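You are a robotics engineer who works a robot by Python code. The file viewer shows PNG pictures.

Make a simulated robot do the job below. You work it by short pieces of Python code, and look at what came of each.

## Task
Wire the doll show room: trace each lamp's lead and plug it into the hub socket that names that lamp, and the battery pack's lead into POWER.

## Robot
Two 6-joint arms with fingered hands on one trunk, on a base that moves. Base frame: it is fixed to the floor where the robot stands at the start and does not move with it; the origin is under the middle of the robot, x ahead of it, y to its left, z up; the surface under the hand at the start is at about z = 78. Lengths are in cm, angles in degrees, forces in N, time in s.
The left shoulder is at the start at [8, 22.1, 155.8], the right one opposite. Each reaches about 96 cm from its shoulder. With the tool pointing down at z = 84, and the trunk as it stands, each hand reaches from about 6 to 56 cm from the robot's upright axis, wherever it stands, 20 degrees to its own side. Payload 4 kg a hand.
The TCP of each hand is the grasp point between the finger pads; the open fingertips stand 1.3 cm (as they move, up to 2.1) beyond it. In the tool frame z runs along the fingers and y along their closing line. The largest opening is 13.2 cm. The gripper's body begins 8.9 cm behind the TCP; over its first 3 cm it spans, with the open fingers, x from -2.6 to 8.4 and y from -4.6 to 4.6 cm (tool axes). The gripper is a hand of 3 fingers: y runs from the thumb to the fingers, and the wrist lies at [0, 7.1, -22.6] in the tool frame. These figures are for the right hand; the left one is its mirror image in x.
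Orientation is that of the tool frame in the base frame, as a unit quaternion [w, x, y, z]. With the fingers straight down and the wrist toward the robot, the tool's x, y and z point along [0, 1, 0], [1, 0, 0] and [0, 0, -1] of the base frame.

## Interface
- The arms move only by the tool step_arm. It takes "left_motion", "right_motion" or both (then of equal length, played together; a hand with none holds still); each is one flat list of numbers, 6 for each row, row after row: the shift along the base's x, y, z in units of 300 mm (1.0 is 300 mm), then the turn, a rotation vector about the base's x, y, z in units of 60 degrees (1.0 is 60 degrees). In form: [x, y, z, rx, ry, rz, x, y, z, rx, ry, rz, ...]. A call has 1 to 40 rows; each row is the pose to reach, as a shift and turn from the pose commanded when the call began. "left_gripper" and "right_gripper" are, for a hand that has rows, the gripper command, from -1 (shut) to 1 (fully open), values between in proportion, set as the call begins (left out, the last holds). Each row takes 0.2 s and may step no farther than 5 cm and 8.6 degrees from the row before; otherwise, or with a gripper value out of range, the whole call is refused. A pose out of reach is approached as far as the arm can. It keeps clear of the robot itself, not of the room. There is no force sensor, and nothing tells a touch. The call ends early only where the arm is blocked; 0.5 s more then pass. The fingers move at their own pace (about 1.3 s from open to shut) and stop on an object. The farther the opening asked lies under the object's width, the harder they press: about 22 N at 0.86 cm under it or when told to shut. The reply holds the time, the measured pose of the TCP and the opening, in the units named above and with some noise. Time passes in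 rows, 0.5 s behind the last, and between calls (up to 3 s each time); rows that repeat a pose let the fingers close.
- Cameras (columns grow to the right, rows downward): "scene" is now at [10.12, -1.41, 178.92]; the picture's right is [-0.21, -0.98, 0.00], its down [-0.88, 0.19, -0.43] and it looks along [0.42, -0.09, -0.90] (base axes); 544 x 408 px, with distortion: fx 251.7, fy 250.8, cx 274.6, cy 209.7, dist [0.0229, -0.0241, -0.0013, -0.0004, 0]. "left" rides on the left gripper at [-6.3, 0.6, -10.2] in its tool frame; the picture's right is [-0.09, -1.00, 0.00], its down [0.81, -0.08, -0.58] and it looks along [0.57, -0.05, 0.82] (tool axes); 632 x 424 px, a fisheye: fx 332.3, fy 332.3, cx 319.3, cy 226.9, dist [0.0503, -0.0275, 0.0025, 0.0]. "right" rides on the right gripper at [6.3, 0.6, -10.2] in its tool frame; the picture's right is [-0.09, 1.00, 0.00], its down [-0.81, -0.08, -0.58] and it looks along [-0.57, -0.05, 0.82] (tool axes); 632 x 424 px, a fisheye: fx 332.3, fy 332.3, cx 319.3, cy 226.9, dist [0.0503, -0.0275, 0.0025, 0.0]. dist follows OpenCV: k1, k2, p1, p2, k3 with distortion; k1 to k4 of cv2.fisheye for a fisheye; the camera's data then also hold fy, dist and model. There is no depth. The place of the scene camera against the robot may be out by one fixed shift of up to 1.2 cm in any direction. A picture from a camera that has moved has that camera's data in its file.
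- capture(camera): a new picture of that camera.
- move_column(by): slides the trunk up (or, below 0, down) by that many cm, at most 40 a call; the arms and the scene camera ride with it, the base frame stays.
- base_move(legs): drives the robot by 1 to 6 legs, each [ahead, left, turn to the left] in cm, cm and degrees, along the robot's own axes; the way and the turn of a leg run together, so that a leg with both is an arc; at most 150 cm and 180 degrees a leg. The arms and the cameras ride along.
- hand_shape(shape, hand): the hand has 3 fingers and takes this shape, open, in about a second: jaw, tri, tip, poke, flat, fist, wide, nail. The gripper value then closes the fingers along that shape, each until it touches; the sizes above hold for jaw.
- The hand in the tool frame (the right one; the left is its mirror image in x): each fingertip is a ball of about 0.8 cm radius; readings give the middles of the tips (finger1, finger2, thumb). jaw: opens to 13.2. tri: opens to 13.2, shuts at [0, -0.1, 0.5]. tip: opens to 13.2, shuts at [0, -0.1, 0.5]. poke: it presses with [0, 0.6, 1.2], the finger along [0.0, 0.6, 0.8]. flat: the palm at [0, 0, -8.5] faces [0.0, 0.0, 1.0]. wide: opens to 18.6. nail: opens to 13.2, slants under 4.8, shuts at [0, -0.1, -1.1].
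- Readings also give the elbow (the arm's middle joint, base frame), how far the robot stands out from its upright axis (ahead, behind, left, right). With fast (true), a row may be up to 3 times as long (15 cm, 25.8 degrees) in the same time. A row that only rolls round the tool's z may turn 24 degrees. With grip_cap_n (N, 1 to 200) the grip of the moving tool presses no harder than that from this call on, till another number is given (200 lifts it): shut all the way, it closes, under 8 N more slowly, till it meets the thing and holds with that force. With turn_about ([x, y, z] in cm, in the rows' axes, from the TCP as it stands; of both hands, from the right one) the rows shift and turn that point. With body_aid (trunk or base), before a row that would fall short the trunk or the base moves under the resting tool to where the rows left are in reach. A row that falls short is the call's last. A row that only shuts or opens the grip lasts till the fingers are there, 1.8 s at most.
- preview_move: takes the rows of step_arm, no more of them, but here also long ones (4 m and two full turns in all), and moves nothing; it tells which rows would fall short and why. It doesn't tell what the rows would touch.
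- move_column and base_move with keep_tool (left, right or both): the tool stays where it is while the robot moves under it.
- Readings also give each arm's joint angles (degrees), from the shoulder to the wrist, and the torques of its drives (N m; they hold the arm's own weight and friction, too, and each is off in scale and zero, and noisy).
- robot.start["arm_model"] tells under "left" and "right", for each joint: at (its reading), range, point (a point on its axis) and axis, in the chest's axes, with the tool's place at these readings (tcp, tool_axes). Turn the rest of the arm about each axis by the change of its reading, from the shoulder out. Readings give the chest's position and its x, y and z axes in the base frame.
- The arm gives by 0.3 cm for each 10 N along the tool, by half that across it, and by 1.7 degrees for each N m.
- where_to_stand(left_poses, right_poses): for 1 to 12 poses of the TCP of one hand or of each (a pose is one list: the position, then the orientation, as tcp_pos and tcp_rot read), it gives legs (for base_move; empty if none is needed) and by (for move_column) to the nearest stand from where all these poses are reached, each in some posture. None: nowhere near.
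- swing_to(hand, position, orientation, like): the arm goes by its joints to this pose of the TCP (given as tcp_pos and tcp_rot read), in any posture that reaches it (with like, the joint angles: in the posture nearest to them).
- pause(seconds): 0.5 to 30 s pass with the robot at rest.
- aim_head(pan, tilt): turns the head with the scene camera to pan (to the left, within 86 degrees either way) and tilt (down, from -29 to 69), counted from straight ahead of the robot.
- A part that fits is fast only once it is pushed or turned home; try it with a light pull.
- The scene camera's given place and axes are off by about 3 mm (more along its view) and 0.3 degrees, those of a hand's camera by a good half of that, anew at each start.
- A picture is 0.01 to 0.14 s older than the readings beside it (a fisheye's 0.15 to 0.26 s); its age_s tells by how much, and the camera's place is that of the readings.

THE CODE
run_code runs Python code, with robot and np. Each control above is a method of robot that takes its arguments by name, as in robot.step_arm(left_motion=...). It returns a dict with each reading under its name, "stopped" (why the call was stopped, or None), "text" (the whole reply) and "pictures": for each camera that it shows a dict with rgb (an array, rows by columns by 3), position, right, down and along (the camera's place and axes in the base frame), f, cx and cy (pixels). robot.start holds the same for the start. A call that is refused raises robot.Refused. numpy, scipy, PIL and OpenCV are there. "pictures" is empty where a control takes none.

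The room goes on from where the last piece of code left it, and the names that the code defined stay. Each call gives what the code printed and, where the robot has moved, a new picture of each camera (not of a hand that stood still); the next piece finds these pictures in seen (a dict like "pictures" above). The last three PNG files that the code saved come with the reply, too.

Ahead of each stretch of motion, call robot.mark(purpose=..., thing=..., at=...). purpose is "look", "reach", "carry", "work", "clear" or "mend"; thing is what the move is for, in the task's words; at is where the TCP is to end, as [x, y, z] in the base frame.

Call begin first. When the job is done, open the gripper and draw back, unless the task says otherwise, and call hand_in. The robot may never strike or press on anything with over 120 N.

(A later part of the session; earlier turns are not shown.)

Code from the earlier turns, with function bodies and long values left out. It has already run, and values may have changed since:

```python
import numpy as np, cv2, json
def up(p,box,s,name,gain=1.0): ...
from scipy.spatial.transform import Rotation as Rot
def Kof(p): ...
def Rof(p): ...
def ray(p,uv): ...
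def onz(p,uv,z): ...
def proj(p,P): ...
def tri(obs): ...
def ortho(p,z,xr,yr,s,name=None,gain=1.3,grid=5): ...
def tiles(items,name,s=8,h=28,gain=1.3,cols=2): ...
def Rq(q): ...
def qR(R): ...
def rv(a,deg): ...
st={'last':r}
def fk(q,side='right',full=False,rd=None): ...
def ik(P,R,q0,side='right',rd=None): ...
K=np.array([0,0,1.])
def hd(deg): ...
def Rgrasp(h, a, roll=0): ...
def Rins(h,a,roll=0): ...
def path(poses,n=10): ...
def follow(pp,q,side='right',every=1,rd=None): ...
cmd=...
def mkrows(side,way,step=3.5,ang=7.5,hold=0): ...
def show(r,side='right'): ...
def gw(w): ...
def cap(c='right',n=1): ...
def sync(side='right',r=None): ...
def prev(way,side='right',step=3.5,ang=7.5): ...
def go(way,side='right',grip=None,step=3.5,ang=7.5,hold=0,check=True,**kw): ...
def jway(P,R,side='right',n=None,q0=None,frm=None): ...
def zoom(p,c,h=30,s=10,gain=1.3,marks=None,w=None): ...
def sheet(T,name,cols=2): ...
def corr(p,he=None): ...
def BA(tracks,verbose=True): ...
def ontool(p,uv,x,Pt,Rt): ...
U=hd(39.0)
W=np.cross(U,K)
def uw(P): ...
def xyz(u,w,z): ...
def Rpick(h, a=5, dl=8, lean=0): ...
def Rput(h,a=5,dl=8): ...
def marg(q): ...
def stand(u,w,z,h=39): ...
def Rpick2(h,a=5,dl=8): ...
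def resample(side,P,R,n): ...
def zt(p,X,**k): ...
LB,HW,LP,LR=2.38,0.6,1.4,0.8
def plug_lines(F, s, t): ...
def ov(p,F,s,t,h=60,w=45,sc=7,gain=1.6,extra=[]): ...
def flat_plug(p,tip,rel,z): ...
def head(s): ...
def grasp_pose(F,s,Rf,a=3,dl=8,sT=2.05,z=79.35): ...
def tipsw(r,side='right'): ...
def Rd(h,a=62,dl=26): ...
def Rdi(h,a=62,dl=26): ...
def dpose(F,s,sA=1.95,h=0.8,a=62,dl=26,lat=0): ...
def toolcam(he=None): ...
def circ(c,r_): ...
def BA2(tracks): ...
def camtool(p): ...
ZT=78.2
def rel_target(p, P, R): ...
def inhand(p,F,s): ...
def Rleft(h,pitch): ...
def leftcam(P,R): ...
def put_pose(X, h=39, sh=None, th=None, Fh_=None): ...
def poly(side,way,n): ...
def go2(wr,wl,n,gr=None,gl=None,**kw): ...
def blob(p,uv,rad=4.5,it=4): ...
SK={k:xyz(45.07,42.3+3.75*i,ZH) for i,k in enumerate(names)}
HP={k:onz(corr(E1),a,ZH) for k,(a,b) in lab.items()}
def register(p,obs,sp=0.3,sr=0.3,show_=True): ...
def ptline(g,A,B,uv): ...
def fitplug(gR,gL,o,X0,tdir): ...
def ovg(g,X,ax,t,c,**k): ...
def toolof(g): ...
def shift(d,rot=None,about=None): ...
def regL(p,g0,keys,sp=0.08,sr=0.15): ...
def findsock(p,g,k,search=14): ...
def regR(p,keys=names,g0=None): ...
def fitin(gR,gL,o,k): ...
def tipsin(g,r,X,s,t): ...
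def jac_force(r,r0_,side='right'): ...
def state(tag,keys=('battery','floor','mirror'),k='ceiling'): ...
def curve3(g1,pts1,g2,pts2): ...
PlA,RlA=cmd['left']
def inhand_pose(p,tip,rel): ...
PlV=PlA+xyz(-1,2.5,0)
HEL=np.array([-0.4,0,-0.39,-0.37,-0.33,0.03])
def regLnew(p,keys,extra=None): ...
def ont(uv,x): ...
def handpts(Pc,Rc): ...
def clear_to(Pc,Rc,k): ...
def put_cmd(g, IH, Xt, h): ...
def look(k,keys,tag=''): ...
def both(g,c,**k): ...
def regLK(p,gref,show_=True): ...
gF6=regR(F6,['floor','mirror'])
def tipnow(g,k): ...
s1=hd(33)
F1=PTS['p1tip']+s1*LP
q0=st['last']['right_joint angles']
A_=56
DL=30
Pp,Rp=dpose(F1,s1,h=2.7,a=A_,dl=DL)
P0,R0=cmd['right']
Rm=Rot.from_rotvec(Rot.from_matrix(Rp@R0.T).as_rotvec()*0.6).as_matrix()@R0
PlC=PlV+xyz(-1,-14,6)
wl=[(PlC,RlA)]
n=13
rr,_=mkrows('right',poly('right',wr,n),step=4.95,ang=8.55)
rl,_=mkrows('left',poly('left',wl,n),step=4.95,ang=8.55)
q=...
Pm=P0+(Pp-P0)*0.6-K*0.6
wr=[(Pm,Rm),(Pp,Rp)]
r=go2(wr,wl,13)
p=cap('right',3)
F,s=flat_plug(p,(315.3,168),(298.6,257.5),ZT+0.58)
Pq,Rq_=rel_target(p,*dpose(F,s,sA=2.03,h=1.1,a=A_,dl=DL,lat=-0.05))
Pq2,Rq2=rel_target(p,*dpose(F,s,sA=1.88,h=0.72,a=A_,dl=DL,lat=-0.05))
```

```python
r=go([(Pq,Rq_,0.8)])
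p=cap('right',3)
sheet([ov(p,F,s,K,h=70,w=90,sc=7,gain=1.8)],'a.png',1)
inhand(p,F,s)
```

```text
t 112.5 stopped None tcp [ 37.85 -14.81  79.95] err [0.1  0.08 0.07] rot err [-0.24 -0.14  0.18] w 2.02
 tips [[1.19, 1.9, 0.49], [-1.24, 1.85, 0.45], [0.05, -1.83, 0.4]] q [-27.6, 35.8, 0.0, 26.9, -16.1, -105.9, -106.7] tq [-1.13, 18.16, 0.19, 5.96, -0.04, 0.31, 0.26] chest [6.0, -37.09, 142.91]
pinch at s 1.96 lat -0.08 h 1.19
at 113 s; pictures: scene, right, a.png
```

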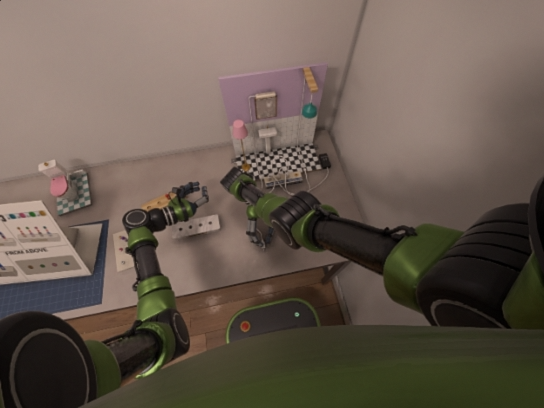

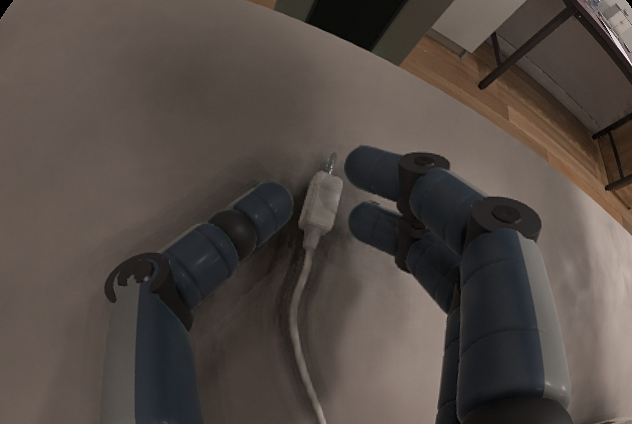

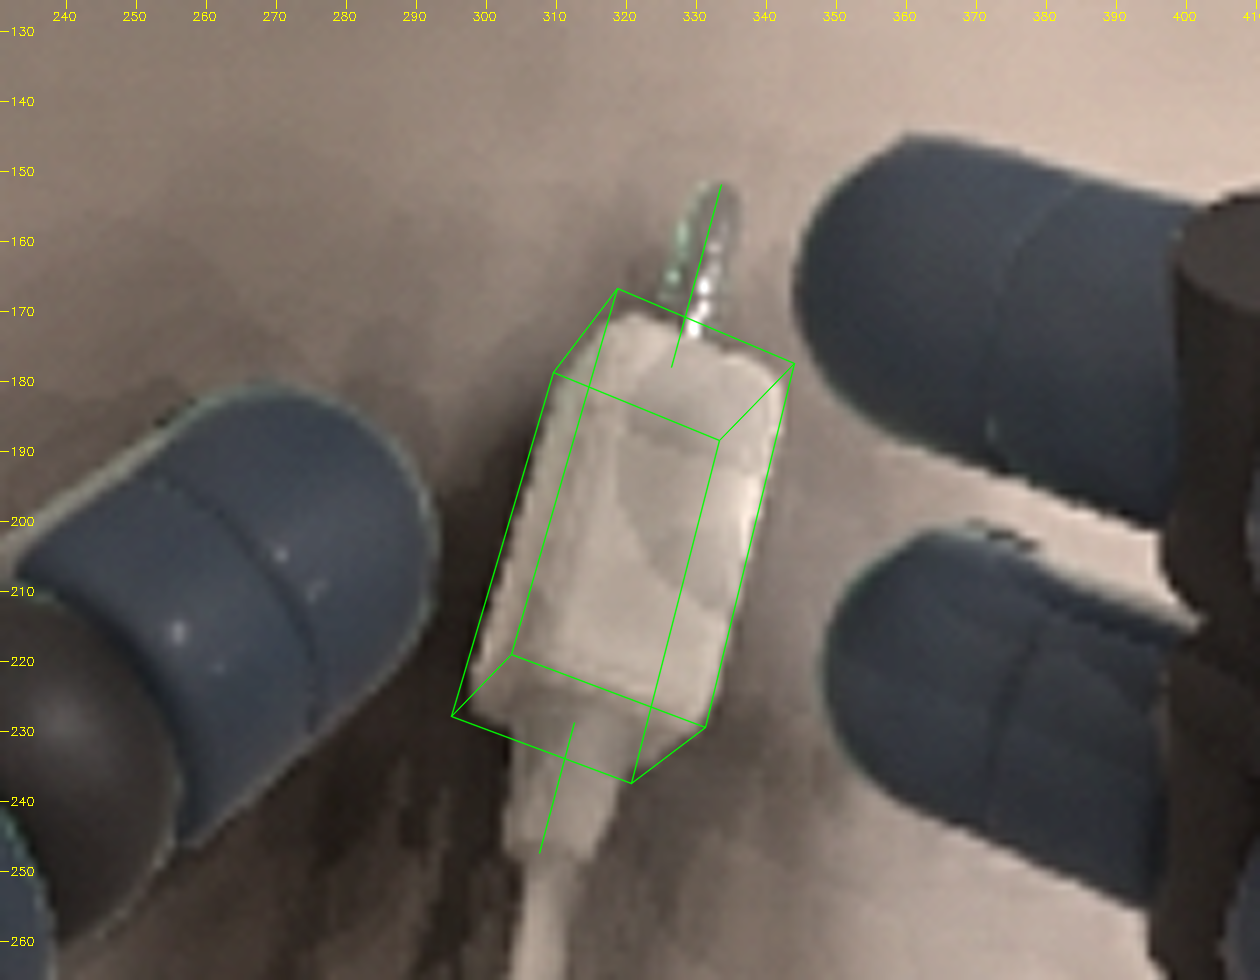

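```python
F,s=flat_plug(p,(333,152),(308.8,247.3),ZT+0.58)
inhand(p,F,s)
Pq,_=rel_target(p,*dpose(F,s,sA=1.88,h=0.76,a=A_,dl=DL,lat=-0.05))
print(uw(Pq-cmd['right'][0]))
r=go([(Pq,cmd['right'][1],0.25)],grip=-1,hold=4,grip_cap_n=12)
p=cap('right',3)
sheet([ov(p,F,s,K,h=70,w=90,sc=7,gain=2)],'a.png',1)
inhand(p,F,s)
```

```text
len 4.54 F [ 35.93 -15.84  78.78] heading 39.0
pinch at s 1.96 lat -0.11 h 1.19
[-0.08 -0.06 -0.43]
t 114.1 stopped None tcp [ 37.63 -14.82  79.45] err [-0.02  0.07 -0.01] rot err [-0.07 -0.03  0.08] w 0.35
 tips [[1.23, 0.19, 0.31], [-1.18, 1.42, 0.57], [0.01, -0.69, 0.18]] q [-27.7, 37.1, 0.0, 23.6, -15.9, -103.8, -106.1] tq [-0.66, 17.09, 0.4, 6.59, 0.09, -0.08, 0.16] chest [6.03, -37.06, 142.9]
pinch at s 2.02 lat -0.08 h 0.61
at 114 s; pictures: scene, right, a.png
```

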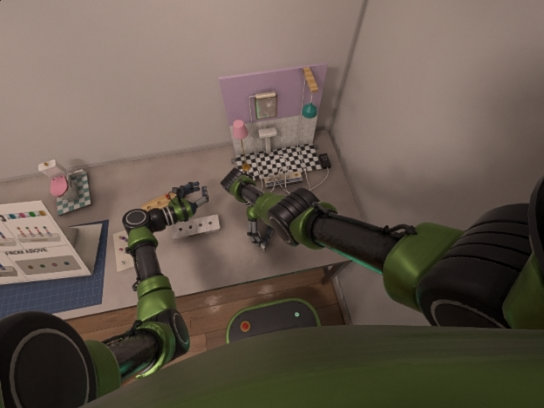

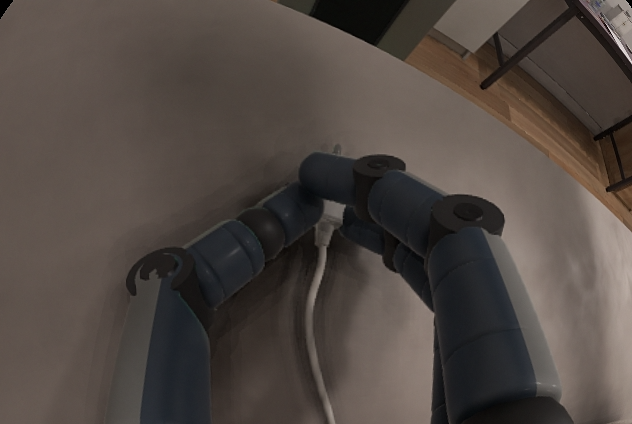

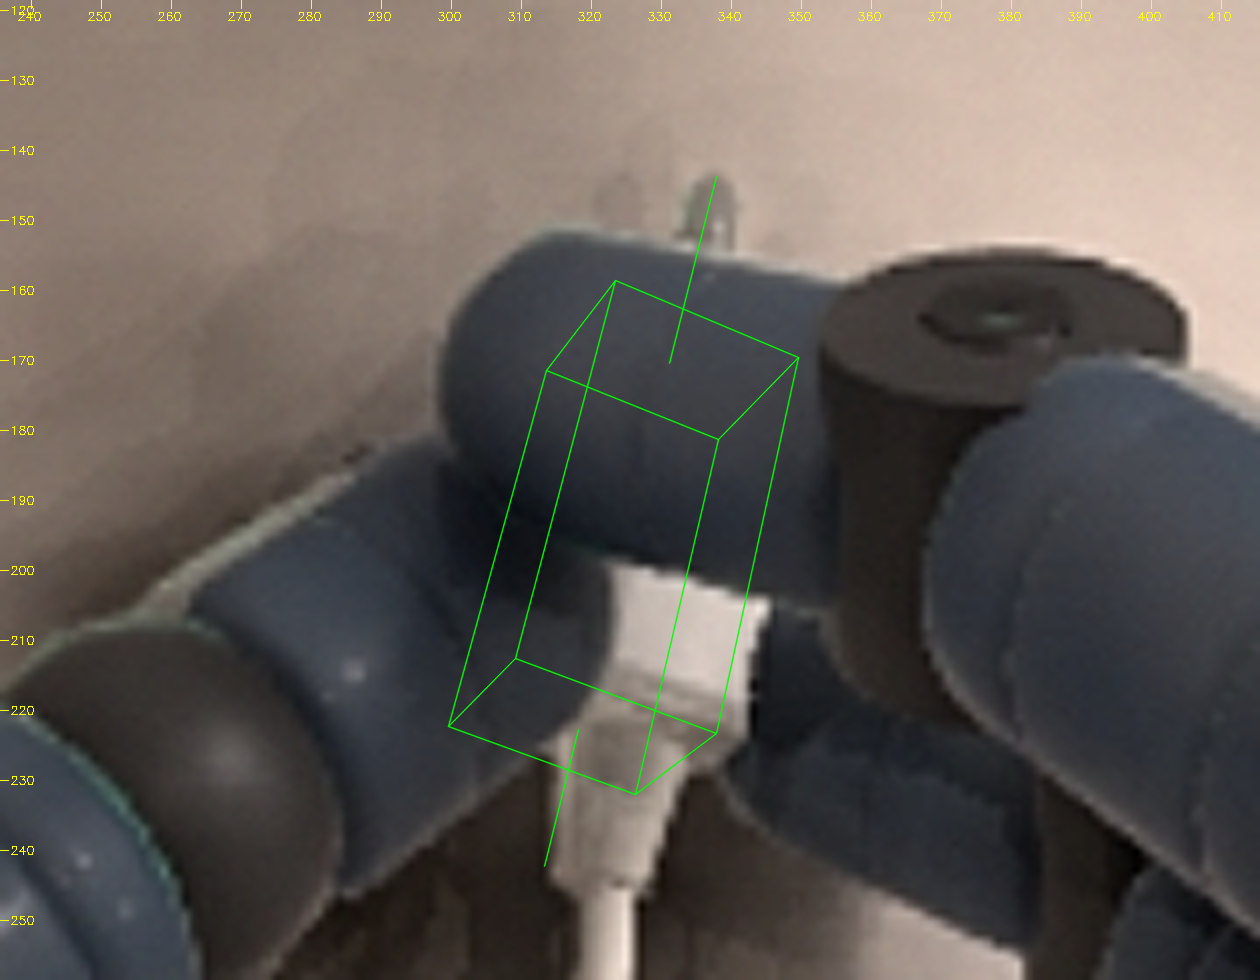

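```python
IH=inhand_pose(p,(337.3,144),(321.5,245.3))
pG=p
def prow(side,poses):
    p0,R0=cmd[side]; return [float(x) for P,R in poses for x in np.r_[(P-p0)/30,np.degrees(Rot.from_matrix(R@R0.T).as_rotvec())/60]]
def expand(side,way,step=3.5,ang=7.5):
    rows,_=mkrows(side,way,step,ang); p0,R0=cmd[side]
    return [(p0+np.array(x[:3])*30,Rot.from_rotvec(np.radians(np.array(x[3:])*60)).as_matrix()@R0) for x in rows]
P0,R0=cmd['right']
Pa,Ra=put_pose(xyz(36.5,53.6,84.8),46,*IH)
Pb,Rb=put_pose(xyz(43.5,53.7,83.4),46,*IH)
Pc_,Rc_=put_pose(SK['mirror']+xyz(0,0.0,1.2),46,*IH)
def Rint(f): return Rot.from_rotvec(Rot.from_matrix(Ra@R0.T).as_rotvec()*f).as_matrix()@R0
way=[(P0+K*1.2,R0,0.6),(P0+xyz(0.8,0.8,2.6),Rint(0.08),2),(P0+(Pa-P0)*0.5+K*0.3,Rint(0.55),2.5),(Pa,Ra,2.5),(Pb,Rb,2.0),(Pc_,Rc_,1.0)]
WR=expand('right',way); n=len(WR)
PlV2=PlV+xyz(-2.5,1,0.7)
f=np.clip((np.arange(1,n+1)-6)/(n-6-2),0,1); f=f*f*(3-2*f)
WL=[(cmd['left'][0]+(PlV2-cmd['left'][0])*x,RlA) for x in f]
aa=dict(right_motion=prow('right',WR),left_motion=prow('left',WL))
print(n,robot.preview_move(**aa)['text'])
q=np.array(r['right_joint angles'],float)
for (P,R),(Pl_,Rl_) in zip(WR,WL):
    q,e=ik(P,R,q)
    print(q.round(0),round(e,2),'tip',uw(P+R@(IH[2]-IH[0]*LP)).round(1),'wrist',uw(P+R@[0,7.1,-22.6]).round(0),'Ltcp',uw(Pl_).round(0),'Lcam',uw(Pl_+Rl_@[-6.3,.6,-10.2]).round(0))
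print(HP.keys())
```

```text
len 4.57 F [ 35.89 -15.76  78.78] heading 43.4
(array([-0.53, -0.2 , -0.82]), array([ 0.71,  0.42, -0.56]), array([0.28, 0.62, 2.12]))
22 every row is in reach
left fingertips at the last pose, as now bent (base frame): [[51.3, 1.6, 84.4], [50.4, 1.5, 82.2], [51.2, -1.0, 83.3]]
right fingertips at the last pose, as now bent (base frame): [[68.4, -15.0, 84.2], [67.8, -12.5, 85.0], [69.4, -14.4, 85.1]]
[ -27.   37.    0.   24.  -16. -105. -107.] 0.0 tip [16.4 34.9 79.3] wrist [37. 30. 96.] Ltcp [41. 17. 89.] Lcam [35. 12. 98.]
[ -27.   35.    0.   29.  -16. -107. -107.] 0.0 tip [16.4 34.9 79.9] wrist [37. 30. 96.] Ltcp [41. 17. 89.] Lcam [35. 12. 98.]
[ -27.   26.    0.   52.  -19. -114. -109.] 0.0 tip [17.4 35.7 80.9] wrist [ 35.  30. 100.] Ltcp [41. 17. 89.] Lcam [35. 12. 98.]
[ -26.   21.    0.   63.  -22. -113. -110.] 0.0 tip [18.7 37.2 80.9] wrist [ 34.  32. 102.] Ltcp [41. 17. 89.] Lcam [35. 12. 98.]
[ -25.   17.    0.   72.  -25. -111. -110.] 0.0 tip [20.1 38.6 80.8] wrist [ 33.  34. 104.] Ltcp [41. 17. 89.] Lcam [35. 12. 98.]
[ -24.   13.    0.   79.  -27. -108. -110.] 0.0 tip [21.6 40.1 80.8] wrist [ 32.  35. 105.] Ltcp [41. 17. 89.] Lcam [35. 12. 98.]
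[ -23.   10.    0.   86.  -29. -104. -109.] 0.0 tip [23.1 41.5 80.9] wrist [ 30.  37. 106.] Ltcp [41. 17. 89.] Lcam [35. 13. 98.]
[ -21.    6.    0.   91.  -31.  -99. -109.] 0.0 tip [24.6 42.9 81. ] wrist [ 28.  39. 107.] Ltcp [41. 17. 89.] Lcam [35. 13. 98.]
[ -20.    3.    0.   96.  -32.  -94. -107.] 0.0 tip [26.1 44.3 81.1] wrist [ 27.  41. 107.] Ltcp [41. 18. 88.] Lcam [35. 14. 98.]
[ -18.    0.    0.  100.  -34.  -88. -106.] 0.0 tip [27.8 45.9 81.6] wrist [ 25.  42. 108.] Ltcp [41. 20. 88.] Lcam [35. 15. 97.]
[ -16.   -3.    0.  103.  -35.  -81. -105.] 0.0 tip [29.6 47.4 82.1] wrist [ 24.  44. 108.] Ltcp [40. 21. 87.] Lcam [35. 17. 97.]
[ -14.   -5.    0.  106.  -36.  -74. -103.] 0.0 tip [31.3 49.  82.7] wrist [ 23.  46. 108.] Ltcp [40. 22. 87.] Lcam [34. 18. 96.]
[ -11.   -8.    0.  107.  -37.  -66. -101.] 0.0 tip [33.  50.5 83.4] wrist [ 22.  48. 107.] Ltcp [40. 24. 86.] Lcam [34. 20. 96.]
[ -8. -10.   0. 108. -38. -58. -98.] 0.0 tip [34.8 52.1 84.1] wrist [ 21.  50. 106.] Ltcp [40. 26. 86.] Lcam [34. 22. 95.]
[ -5. -11.   0. 107. -40. -49. -94.] 0.0 tip [36.5 53.6 84.8] wrist [ 20.  52. 105.] Ltcp [40. 27. 85.] Lcam [34. 23. 95.]
[ -5.  -8.   0. 104. -40. -49. -94.] 0.0 tip [38.2 53.6 84.4] wrist [ 22.  52. 105.] Ltcp [40. 29. 85.] Lcam [34. 25. 94.]
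[ -4.  -6.   0. 101. -40. -48. -94.] 0.0 tip [40.  53.6 84.1] wrist [ 23.  52. 105.] Ltcp [40. 30. 84.] Lcam [34. 26. 94.]
[ -4.  -3.   0.  98. -40. -48. -94.] 0.0 tip [41.8 53.7 83.8] wrist [ 25.  52. 104.] Ltcp [39. 31. 84.] Lcam [34. 27. 93.]
[ -4.  -0.   0.  94. -41. -47. -93.] 0.0 tip [43.5 53.7 83.4] wrist [ 27.  52. 104.] Ltcp [39. 31. 84.] Lcam [34. 27. 93.]
[ -4.   0.   0.  93. -41. -46. -92.] 0.0 tip [44.  53.7 82.8] wrist [ 27.  52. 103.] Ltcp [39. 32. 84.] Lcam [33. 27. 93.]
[ -4.   1.   0.  91. -42. -45. -91.] 0.0 tip [44.5 53.6 82.3] wrist [ 28.  52. 103.] Ltcp [39. 32. 84.] Lcam [33. 27. 93.]
[ -4.   2.   0.  89. -43. -44. -90.] 0.0 tip [45.1 53.6 81.7] wrist [ 28.  52. 102.] Ltcp [39. 32. 84.] Lcam [33. 27. 93.]
dict_keys(['c_bl', 'c_fl', 'c_fr', 'c_br', 'p_bl', 'p_fl', 'p_fr', 'p_br', 'f_bl', 'f_fl', 'f_fr', 'f_br', 'ceiling', 'battery', 'floor', 'mirror'])
at 114 s; pictures: scene
```

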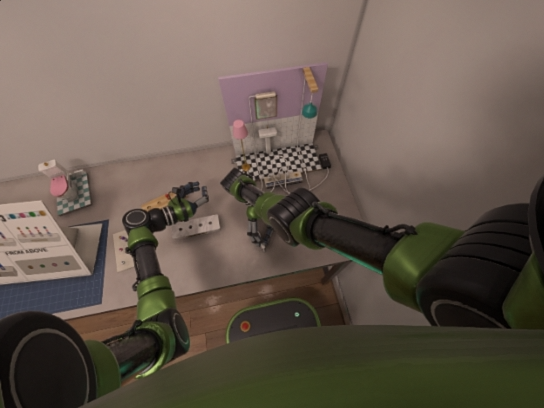

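```python
WR=WR[:19]; n=19
f=np.clip((np.arange(1,n+1)-5)/(n-5),0,1); f=f*f*(3-2*f)
WL=[(cmd['left'][0]+(PlV2-cmd['left'][0])*x,RlA) for x in f]
aa=dict(right_motion=prow('right',WR),left_motion=prow('left',WL))
t=robot.preview_move(**aa)['text']; assert 'fall short' not in t,t
robot.mark(purpose='carry',thing="mirror lamp's plug to the MIRROR socket",at=[float(x) for x in put_pose(SK['mirror']+K*0.3,46,*IH)[0]])
r=robot.step_arm(**aa); cmd['right']=WR[-1]; cmd['left']=WL[-1]; st['last']=r; show(r); show(r,'left')
p=cap('right',3); pl=cap('left',3)
g=corr(p); Pc,Rc=camtool(p)
Fh=Pc+Rc@IH[2]; sh=Rc@IH[0]; th=Rc@IH[1]
sheet([zoom(p,(325,170),h=100,w=130,s=5,gain=1.8,marks=[proj(g,l) for l in plug_lines(Fh,sh,th)]+[proj(g,SK['mirror'])])],'a.png',1)
gl=corr(pl,HEL)
sheet([zoom(pl,proj(gl,SK['mirror']+K*2.5),h=60,w=80,s=8,gain=1.6,marks=[proj(gl,l) for l in plug_lines(Fh,sh,th)]+[proj(gl,SK['mirror'])])],'b.png',1)
```

```text
t 118.6 stopped None tcp [ 67.46 -15.4   86.88] err [-0.06 -0.11  0.06] rot err [ 0.19  0.12 -0.08] w 0.24
 tips [[1.21, 0.42, 0.26], [-1.2, 1.32, 0.55], [-0.04, -0.85, 0.35]] q [-4.1, -1.2, 0.0, 95.6, -40.8, -47.3, -93.1] tq [-0.69, 8.89, -0.21, 9.33, -0.43, 0.58, 0.18] chest [6.14, -37.15, 142.88]
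t 118.6 stopped None tcp [50.52  0.27 83.53] err [ 0.08  0.04 -0.01] rot err [0.04 0.08 0.16] w 0.89
 tips [[-1.23, 1.24, 0.61], [1.19, 1.2, 0.47], [0.05, -1.41, 0.42]] q [-7.5, 0.9, 0.0, 72.5, 79.6, -61.8, 4.2] tq [-0.53, 6.72, 0.35, 9.71, 0.49, -0.27, -0.19] chest [6.14, -37.15, 142.88]
at 119 s; pictures: scene, right, left, a.png, b.png
```

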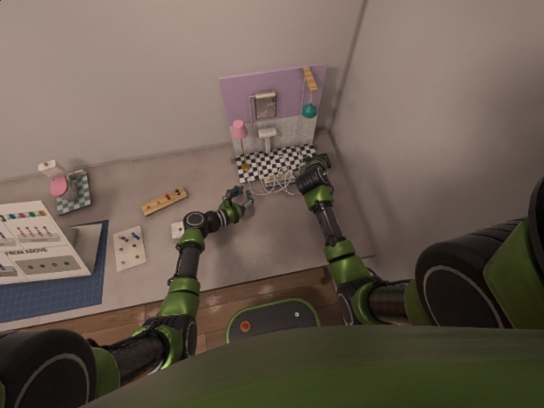

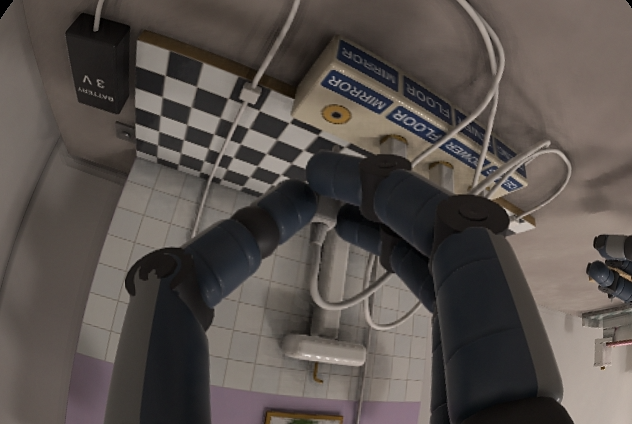

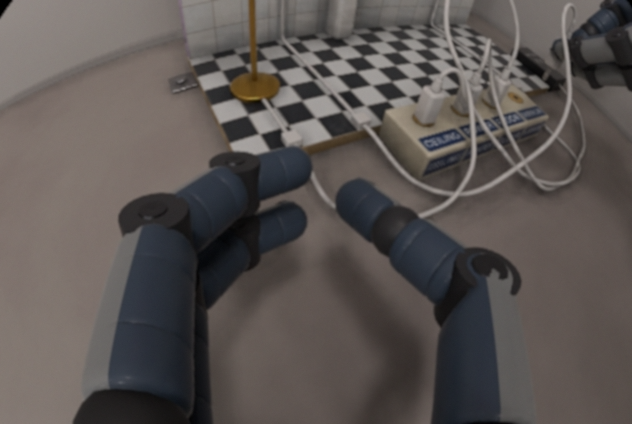

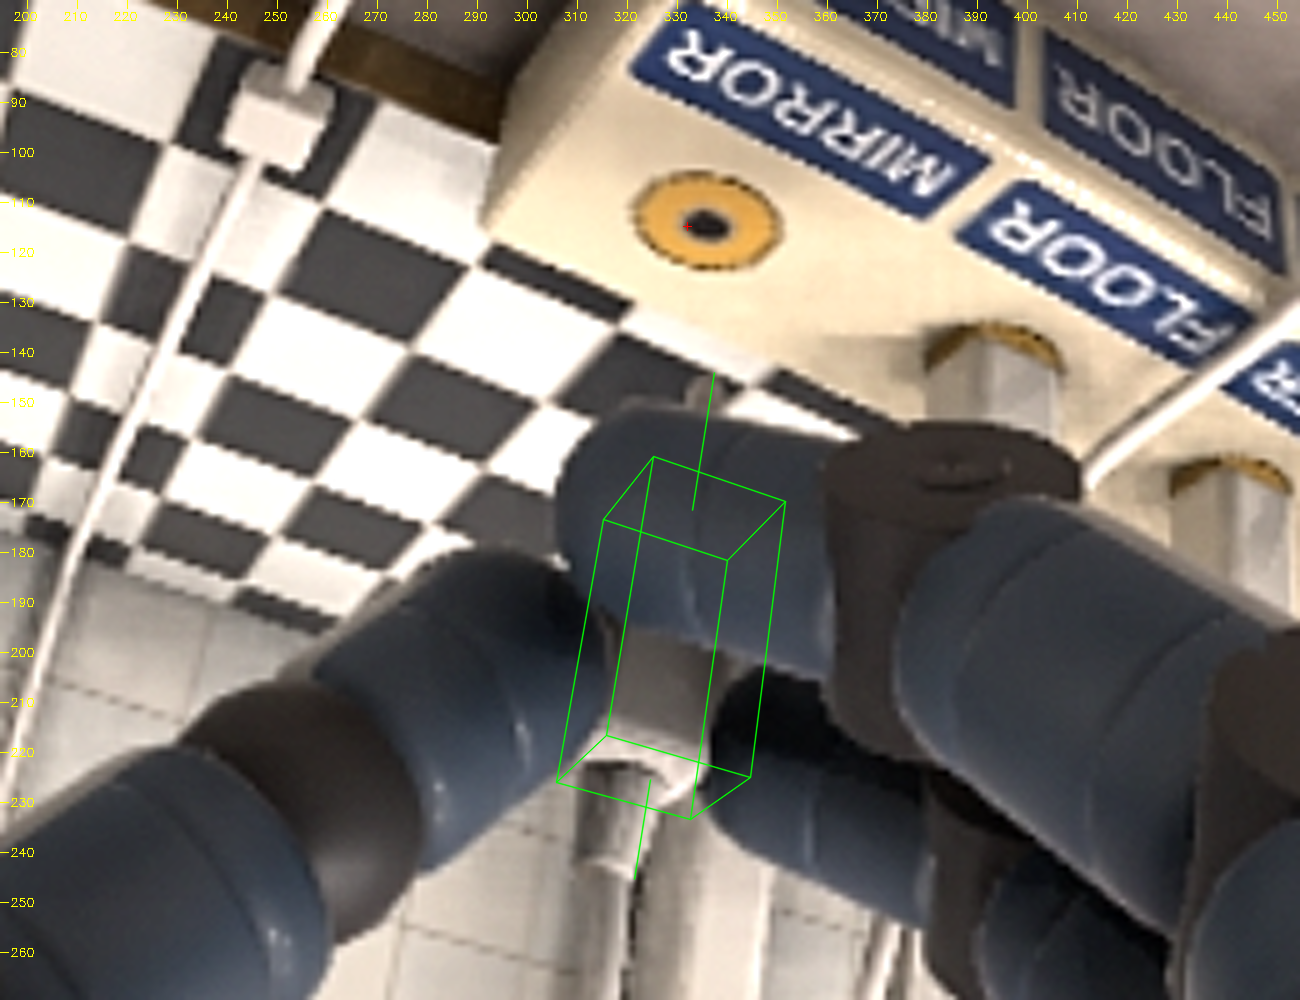

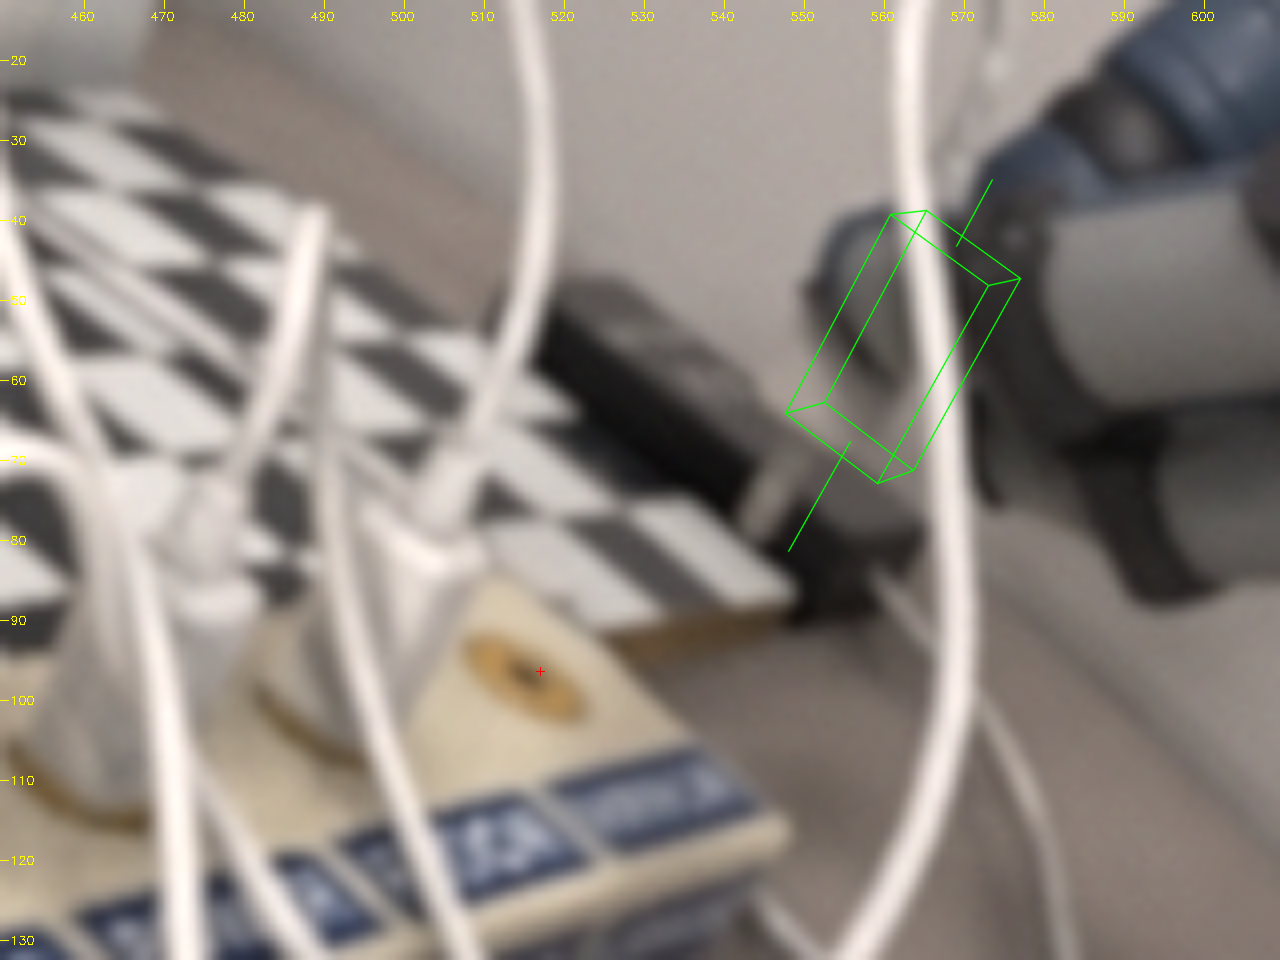

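```python
gR=regR(p,['mirror'])
try:
    gR2=regLK(p,gF6); print(proj(gR2,SK['mirror']),proj(gR,SK['mirror']),uw(toolof(gR2)[0]-toolof(gR)[0]))
except Exception as e: print(e)
gL=regLnew(pl,['mirror'])
sheet([zoom(p,(335,150),h=20,w=25,s=16,gain=2.2),zoom(p,(318,238),h=20,w=25,s=16,gain=1.6),zoom(pl,(548,72),h=20,w=25,s=16,gain=2.2),zoom(pl,(570,38),h=20,w=25,s=16,gain=1.6)],'a.png',2)
```

```text
{'mirror': [336.0, 114.7]}
reg [-0.19  0.01  0.01 -0.   -0.05 -0.02] res 0.01
LK 69 inliers 8 [-0.1   0.05 -0.06  0.03 -0.18 -0.  ]
[334.9  114.55] [335.95 114.7 ] [-0.08 -0.04  0.05]
{'mirror': [515.4, 97.0]}
reg [ 0.1  -0.03 -0.09  0.02  0.04  0.01] res 0.01
at 119 s; pictures: a.png
```

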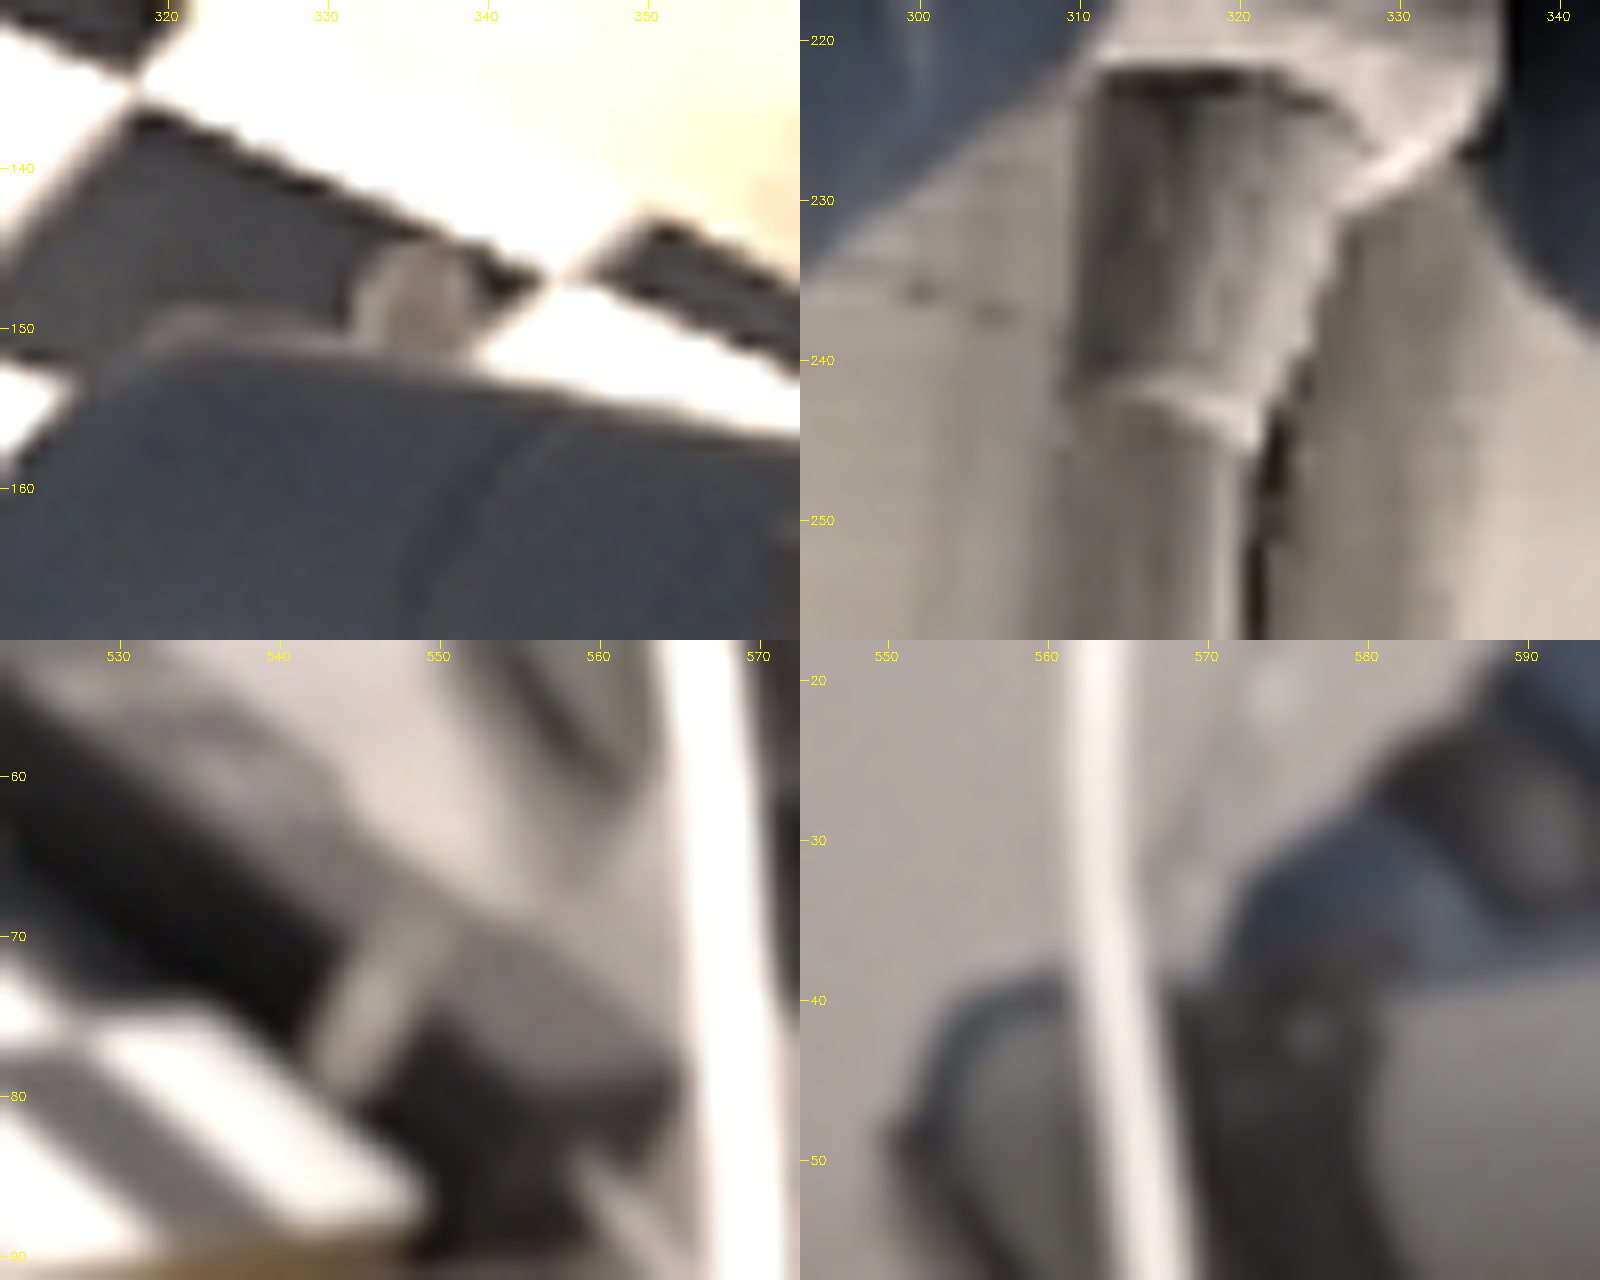

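```python
o=dict(Rrel=(315.3,245.0),Rtip=(335.6,144.8),Ltip=(542.7,80.0),Lpin=(547.8,70.5),Lrel=(569.5,33.0))
X,s_,t_=fitplug(gR,gL,o,xyz(43.5,53.7,83.4),-hd(46))
o2={k:v for k,v in o.items() if k!='Lrel'}; fitplug(gR,gL,o2,xyz(43.5,53.7,83.4),-hd(46))
Pc,Rc=toolof(gR); IHn=(Rc.T@s_,Rc.T@t_,Rc.T@(X+s_*LP-Pc)); print(IH,IHn)
print('pred tip',uw(Pc+Rc@(IH[2]-IH[0]*LP)))
sheet([zoom(p,(325,180),h=80,w=80,s=5,gain=1.8,marks=[proj(gR,l) for l in plug_lines(X+s_*LP,s_,t_)]),zoom(pl,(550,60),h=40,w=40,s=10,gain=1.8,marks=[proj(gL,l) for l in plug_lines(X+s_*LP,s_,t_)])],'a.png',2)
```

```text
tip [43.79 53.9  83.36] lean top to +u,+w deg [1.  1.8] sd [0.03 0.03 0.03] [0.94 0.64] res [ 0.3 -0.9 -0.2  0.9  0.6 -0.5  0.6 -1.4 -0.1  0.1  0.8]
tip [43.78 53.9  83.33] lean top to +u,+w deg [3.3 0.8] sd [0.03 0.03 0.03] [1.56 0.83] res [ 0.1 -0.1 -0.   0.   0.4  0.  -0.3  0.2  0.3]
(array([-0.53, -0.2 , -0.82]), array([ 0.71,  0.42, -0.56]), array([0.28, 0.62, 2.12])) (array([-0.53, -0.23, -0.82]), array([ 0.71,  0.41, -0.57]), array([0.13, 0.49, 2.38]))
pred tip [43.51 53.96 83.46]
at 119 s; pictures: a.png
```

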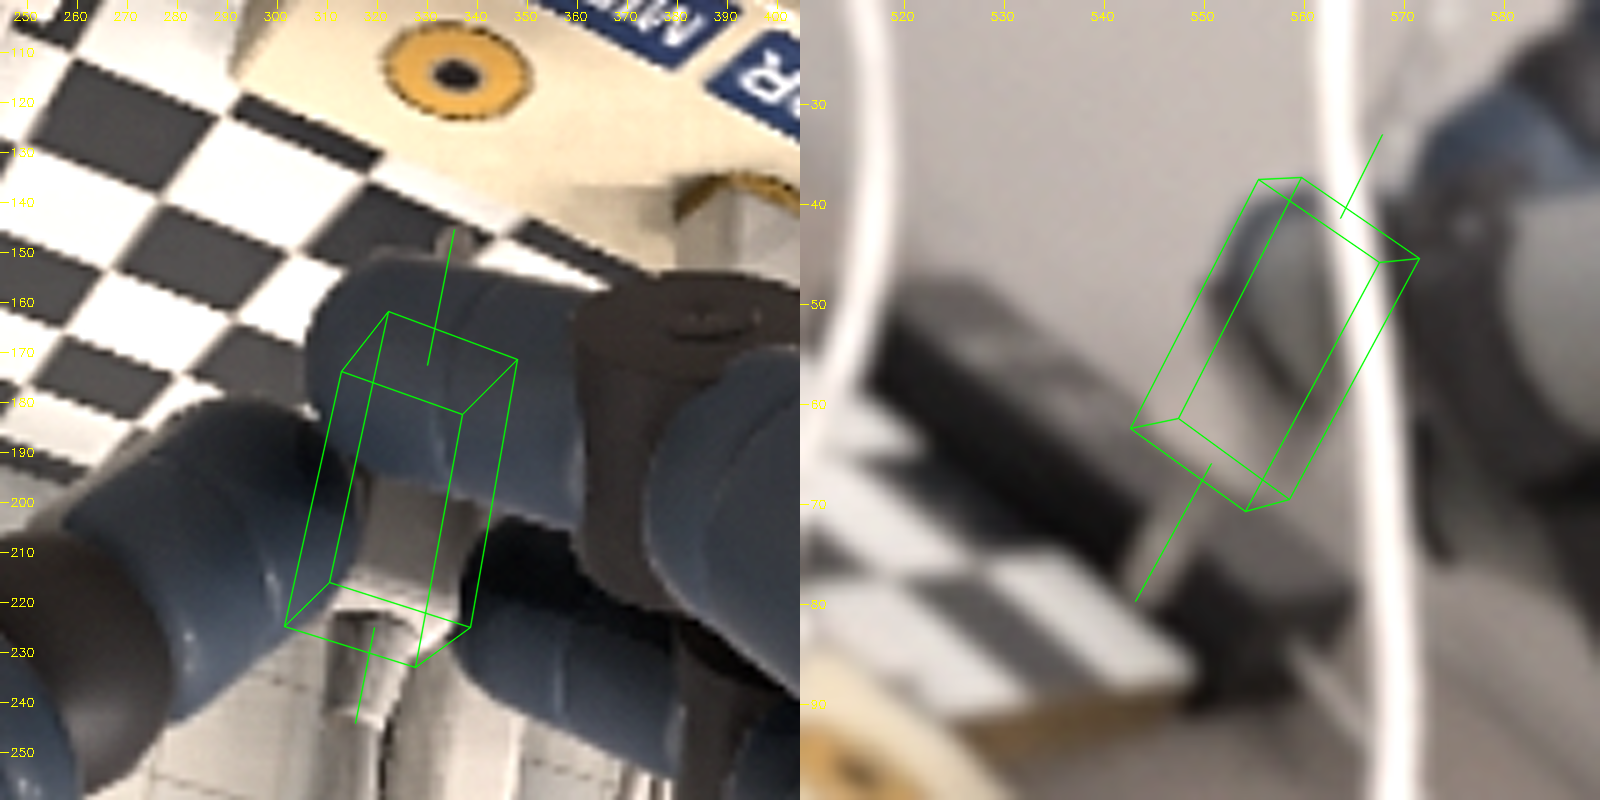

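```python
X,s_,t_=fitplug(gR,gL,dict(o,Lrel=(568.3,33.0)),xyz(43.5,53.7,83.4),-hd(46))
IH=(Rc.T@s_,Rc.T@t_,Rc.T@(X+s_*LP-Pc))
Pq,Rq_=put_cmd(gR,IH,SK['mirror']+K*0.5,46)
print(uw(Pq-cmd['right'][0]))
P0,R0=cmd['right']
r=go([(P0+(Pq-P0)*[0.85,0.85,0.55],Rq_,1.0),(Pq,Rq_,0.55)])
p=cap('right',3); pl=cap('left',3)
gR=regR(p,['mirror']); gL=regL(pl,gL,['mirror'])
d=tipnow(gR,'mirror')
Pc,Rc=toolof(gR); Xp=Pc+Rc@(IH[2]-IH[0]*LP)
sheet([zoom(p,proj(gR,SK['mirror']),h=20,w=25,s=16,gain=1.8,marks=[proj(gR,Xp)]),zoom(p,(318,238),h=20,w=25,s=16,gain=1.6),zoom(pl,proj(gL,SK['mirror']+K*0.8),h=20,w=25,s=16,gain=1.8,marks=[proj(gL,Xp)]),zoom(pl,proj(gL,Xp+K*4.2),h=20,w=25,s=16,gain=1.6,marks=[proj(gL,Xp+K*(LP+LB+LR))])],'a.png',2)
```

```text
tip [43.79 53.9  83.35] lean top to +u,+w deg [1.6 1.5] sd [0.03 0.03 0.03] [0.95 0.65] res [ 0.3 -0.7 -0.1  0.6  0.5 -0.4  0.3 -0.9 -0.3  0.1  0.7]
[ 1.18 -0.44 -2.36]
t 119.8 stopped None tcp [ 68.11 -14.3   84.36] err [-0.05 -0.1  -0.1 ] rot err [ 0.25 -0.21  0.09] w 0.15
 tips [[1.21, 0.42, 0.26], [-1.2, 1.32, 0.55], [-0.04, -0.85, 0.35]] q [-5.1, 0.3, 0.0, 89.0, -47.6, -42.8, -86.0] tq [-0.32, 10.38, 0.37, 9.03, -0.46, 0.65, 0.08] chest [6.16, -37.14, 142.88]
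{'mirror': [339.1, 134.7]}
reg [-0.28  0.05  0.03 -0.01 -0.07 -0.02] res 0.01
{'mirror': [515.0, 97.3]}
reg [ 0.02 -0.01 -0.02  0.03  0.04 -0.  ] res 0.02
tip - socket [0.06 0.04 0.58] socket px [339.13 134.66]
at 120 s; pictures: scene, right, a.png
```

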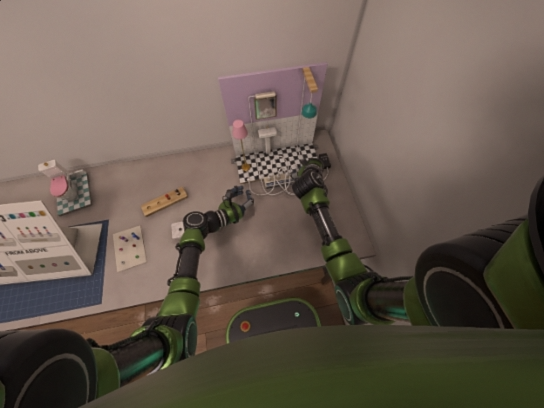

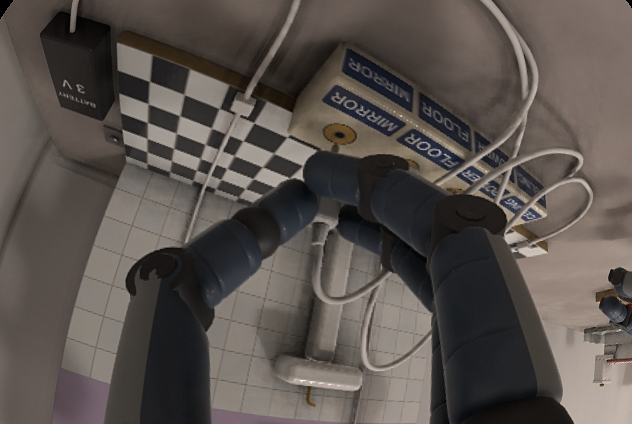

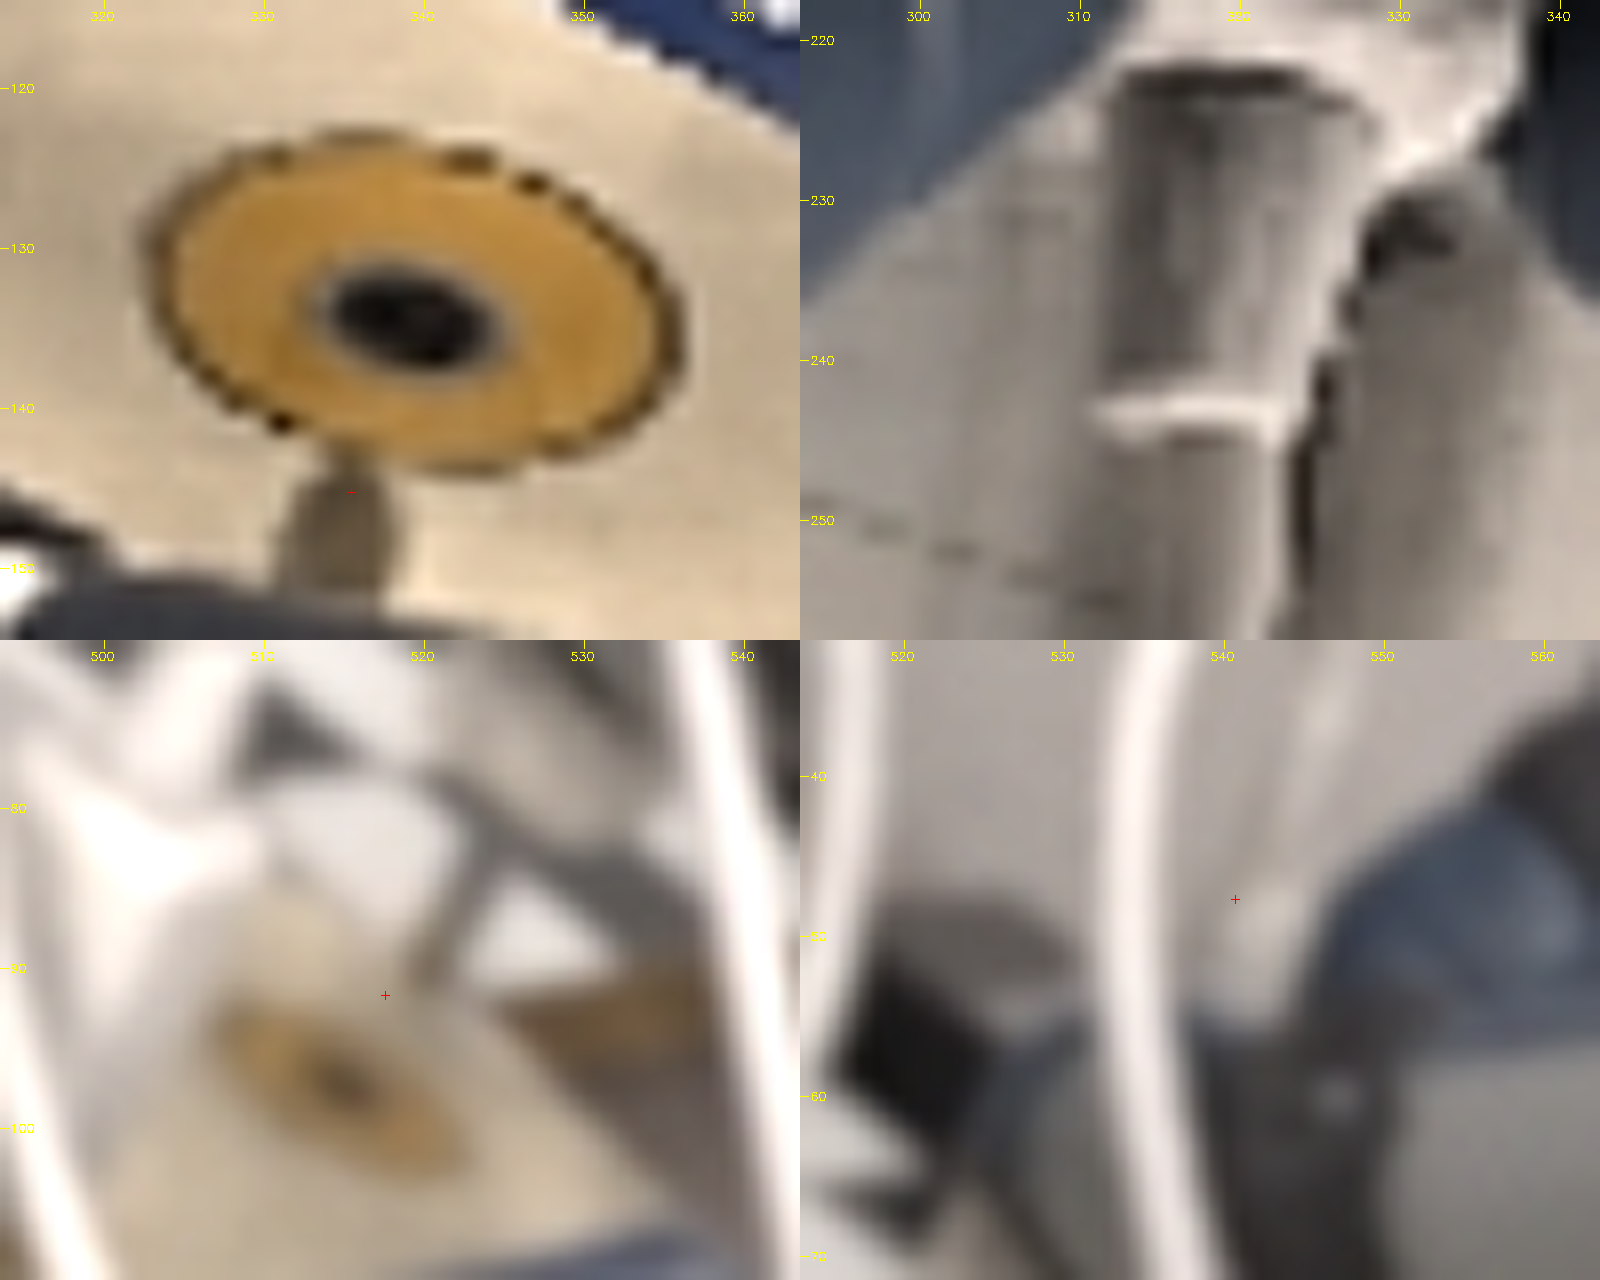

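```python
o=dict(Rrel=(317.6,245.5),Rtip=(335.0,143.6),Ltip=(519.8,91.3),Lpin=(523.6,83.5),Lrel=(543.0,49.0))
X,s_,t_=fitplug(gR,gL,o,Xp,-hd(46))
print('tip - socket',uw(X-SK['mirror']))
fitplug(gR,gL,{k:v for k,v in o.items() if k!='Lrel'},Xp,-hd(46))
for dz in (0,0.2,0.5,0.7): print(dz,proj(gR,SK['mirror']+K*dz),proj(gL,SK['mirror']+K*dz))
for nm,v in(('u',U),('w',W)): print(nm,proj(gR,SK['mirror']+v*0.1)-proj(gR,SK['mirror']),proj(gL,SK['mirror']+v*0.1)-proj(gL,SK['mirror']))
```

```text
tip [45.01 53.69 81.14] lean top to +u,+w deg [-0.8 -1.5] sd [0.03 0.03 0.03] [0.96 0.65] res [-0.  -0.3 -0.4  1.  -0.5  0.9  0.8 -0.3 -0.5 -0.  -0.7]
tip - socket [-0.06  0.14  0.64]
tip [45.01 53.69 81.13] lean top to +u,+w deg [ 0.  -1.9] sd [0.03 0.03 0.03] [1.5  0.84] res [-0.1  0.  -0.3  0.8 -0.6  1.1  0.5  0.  -0.8]
0 [339.13 134.66] [514.99  97.33]
0.2 [338.4  138.24] [515.97  95.56]
0.5 [337.29 143.7 ] [517.44  92.87]
0.7 [336.54 147.42] [518.43  91.07]
u [-1.14  1.  ] [-0.81 -0.71]
w [-1.92 -0.94] [ 0.6  -0.13]
at 120 s; pictures: none, as the robot has not moved
```

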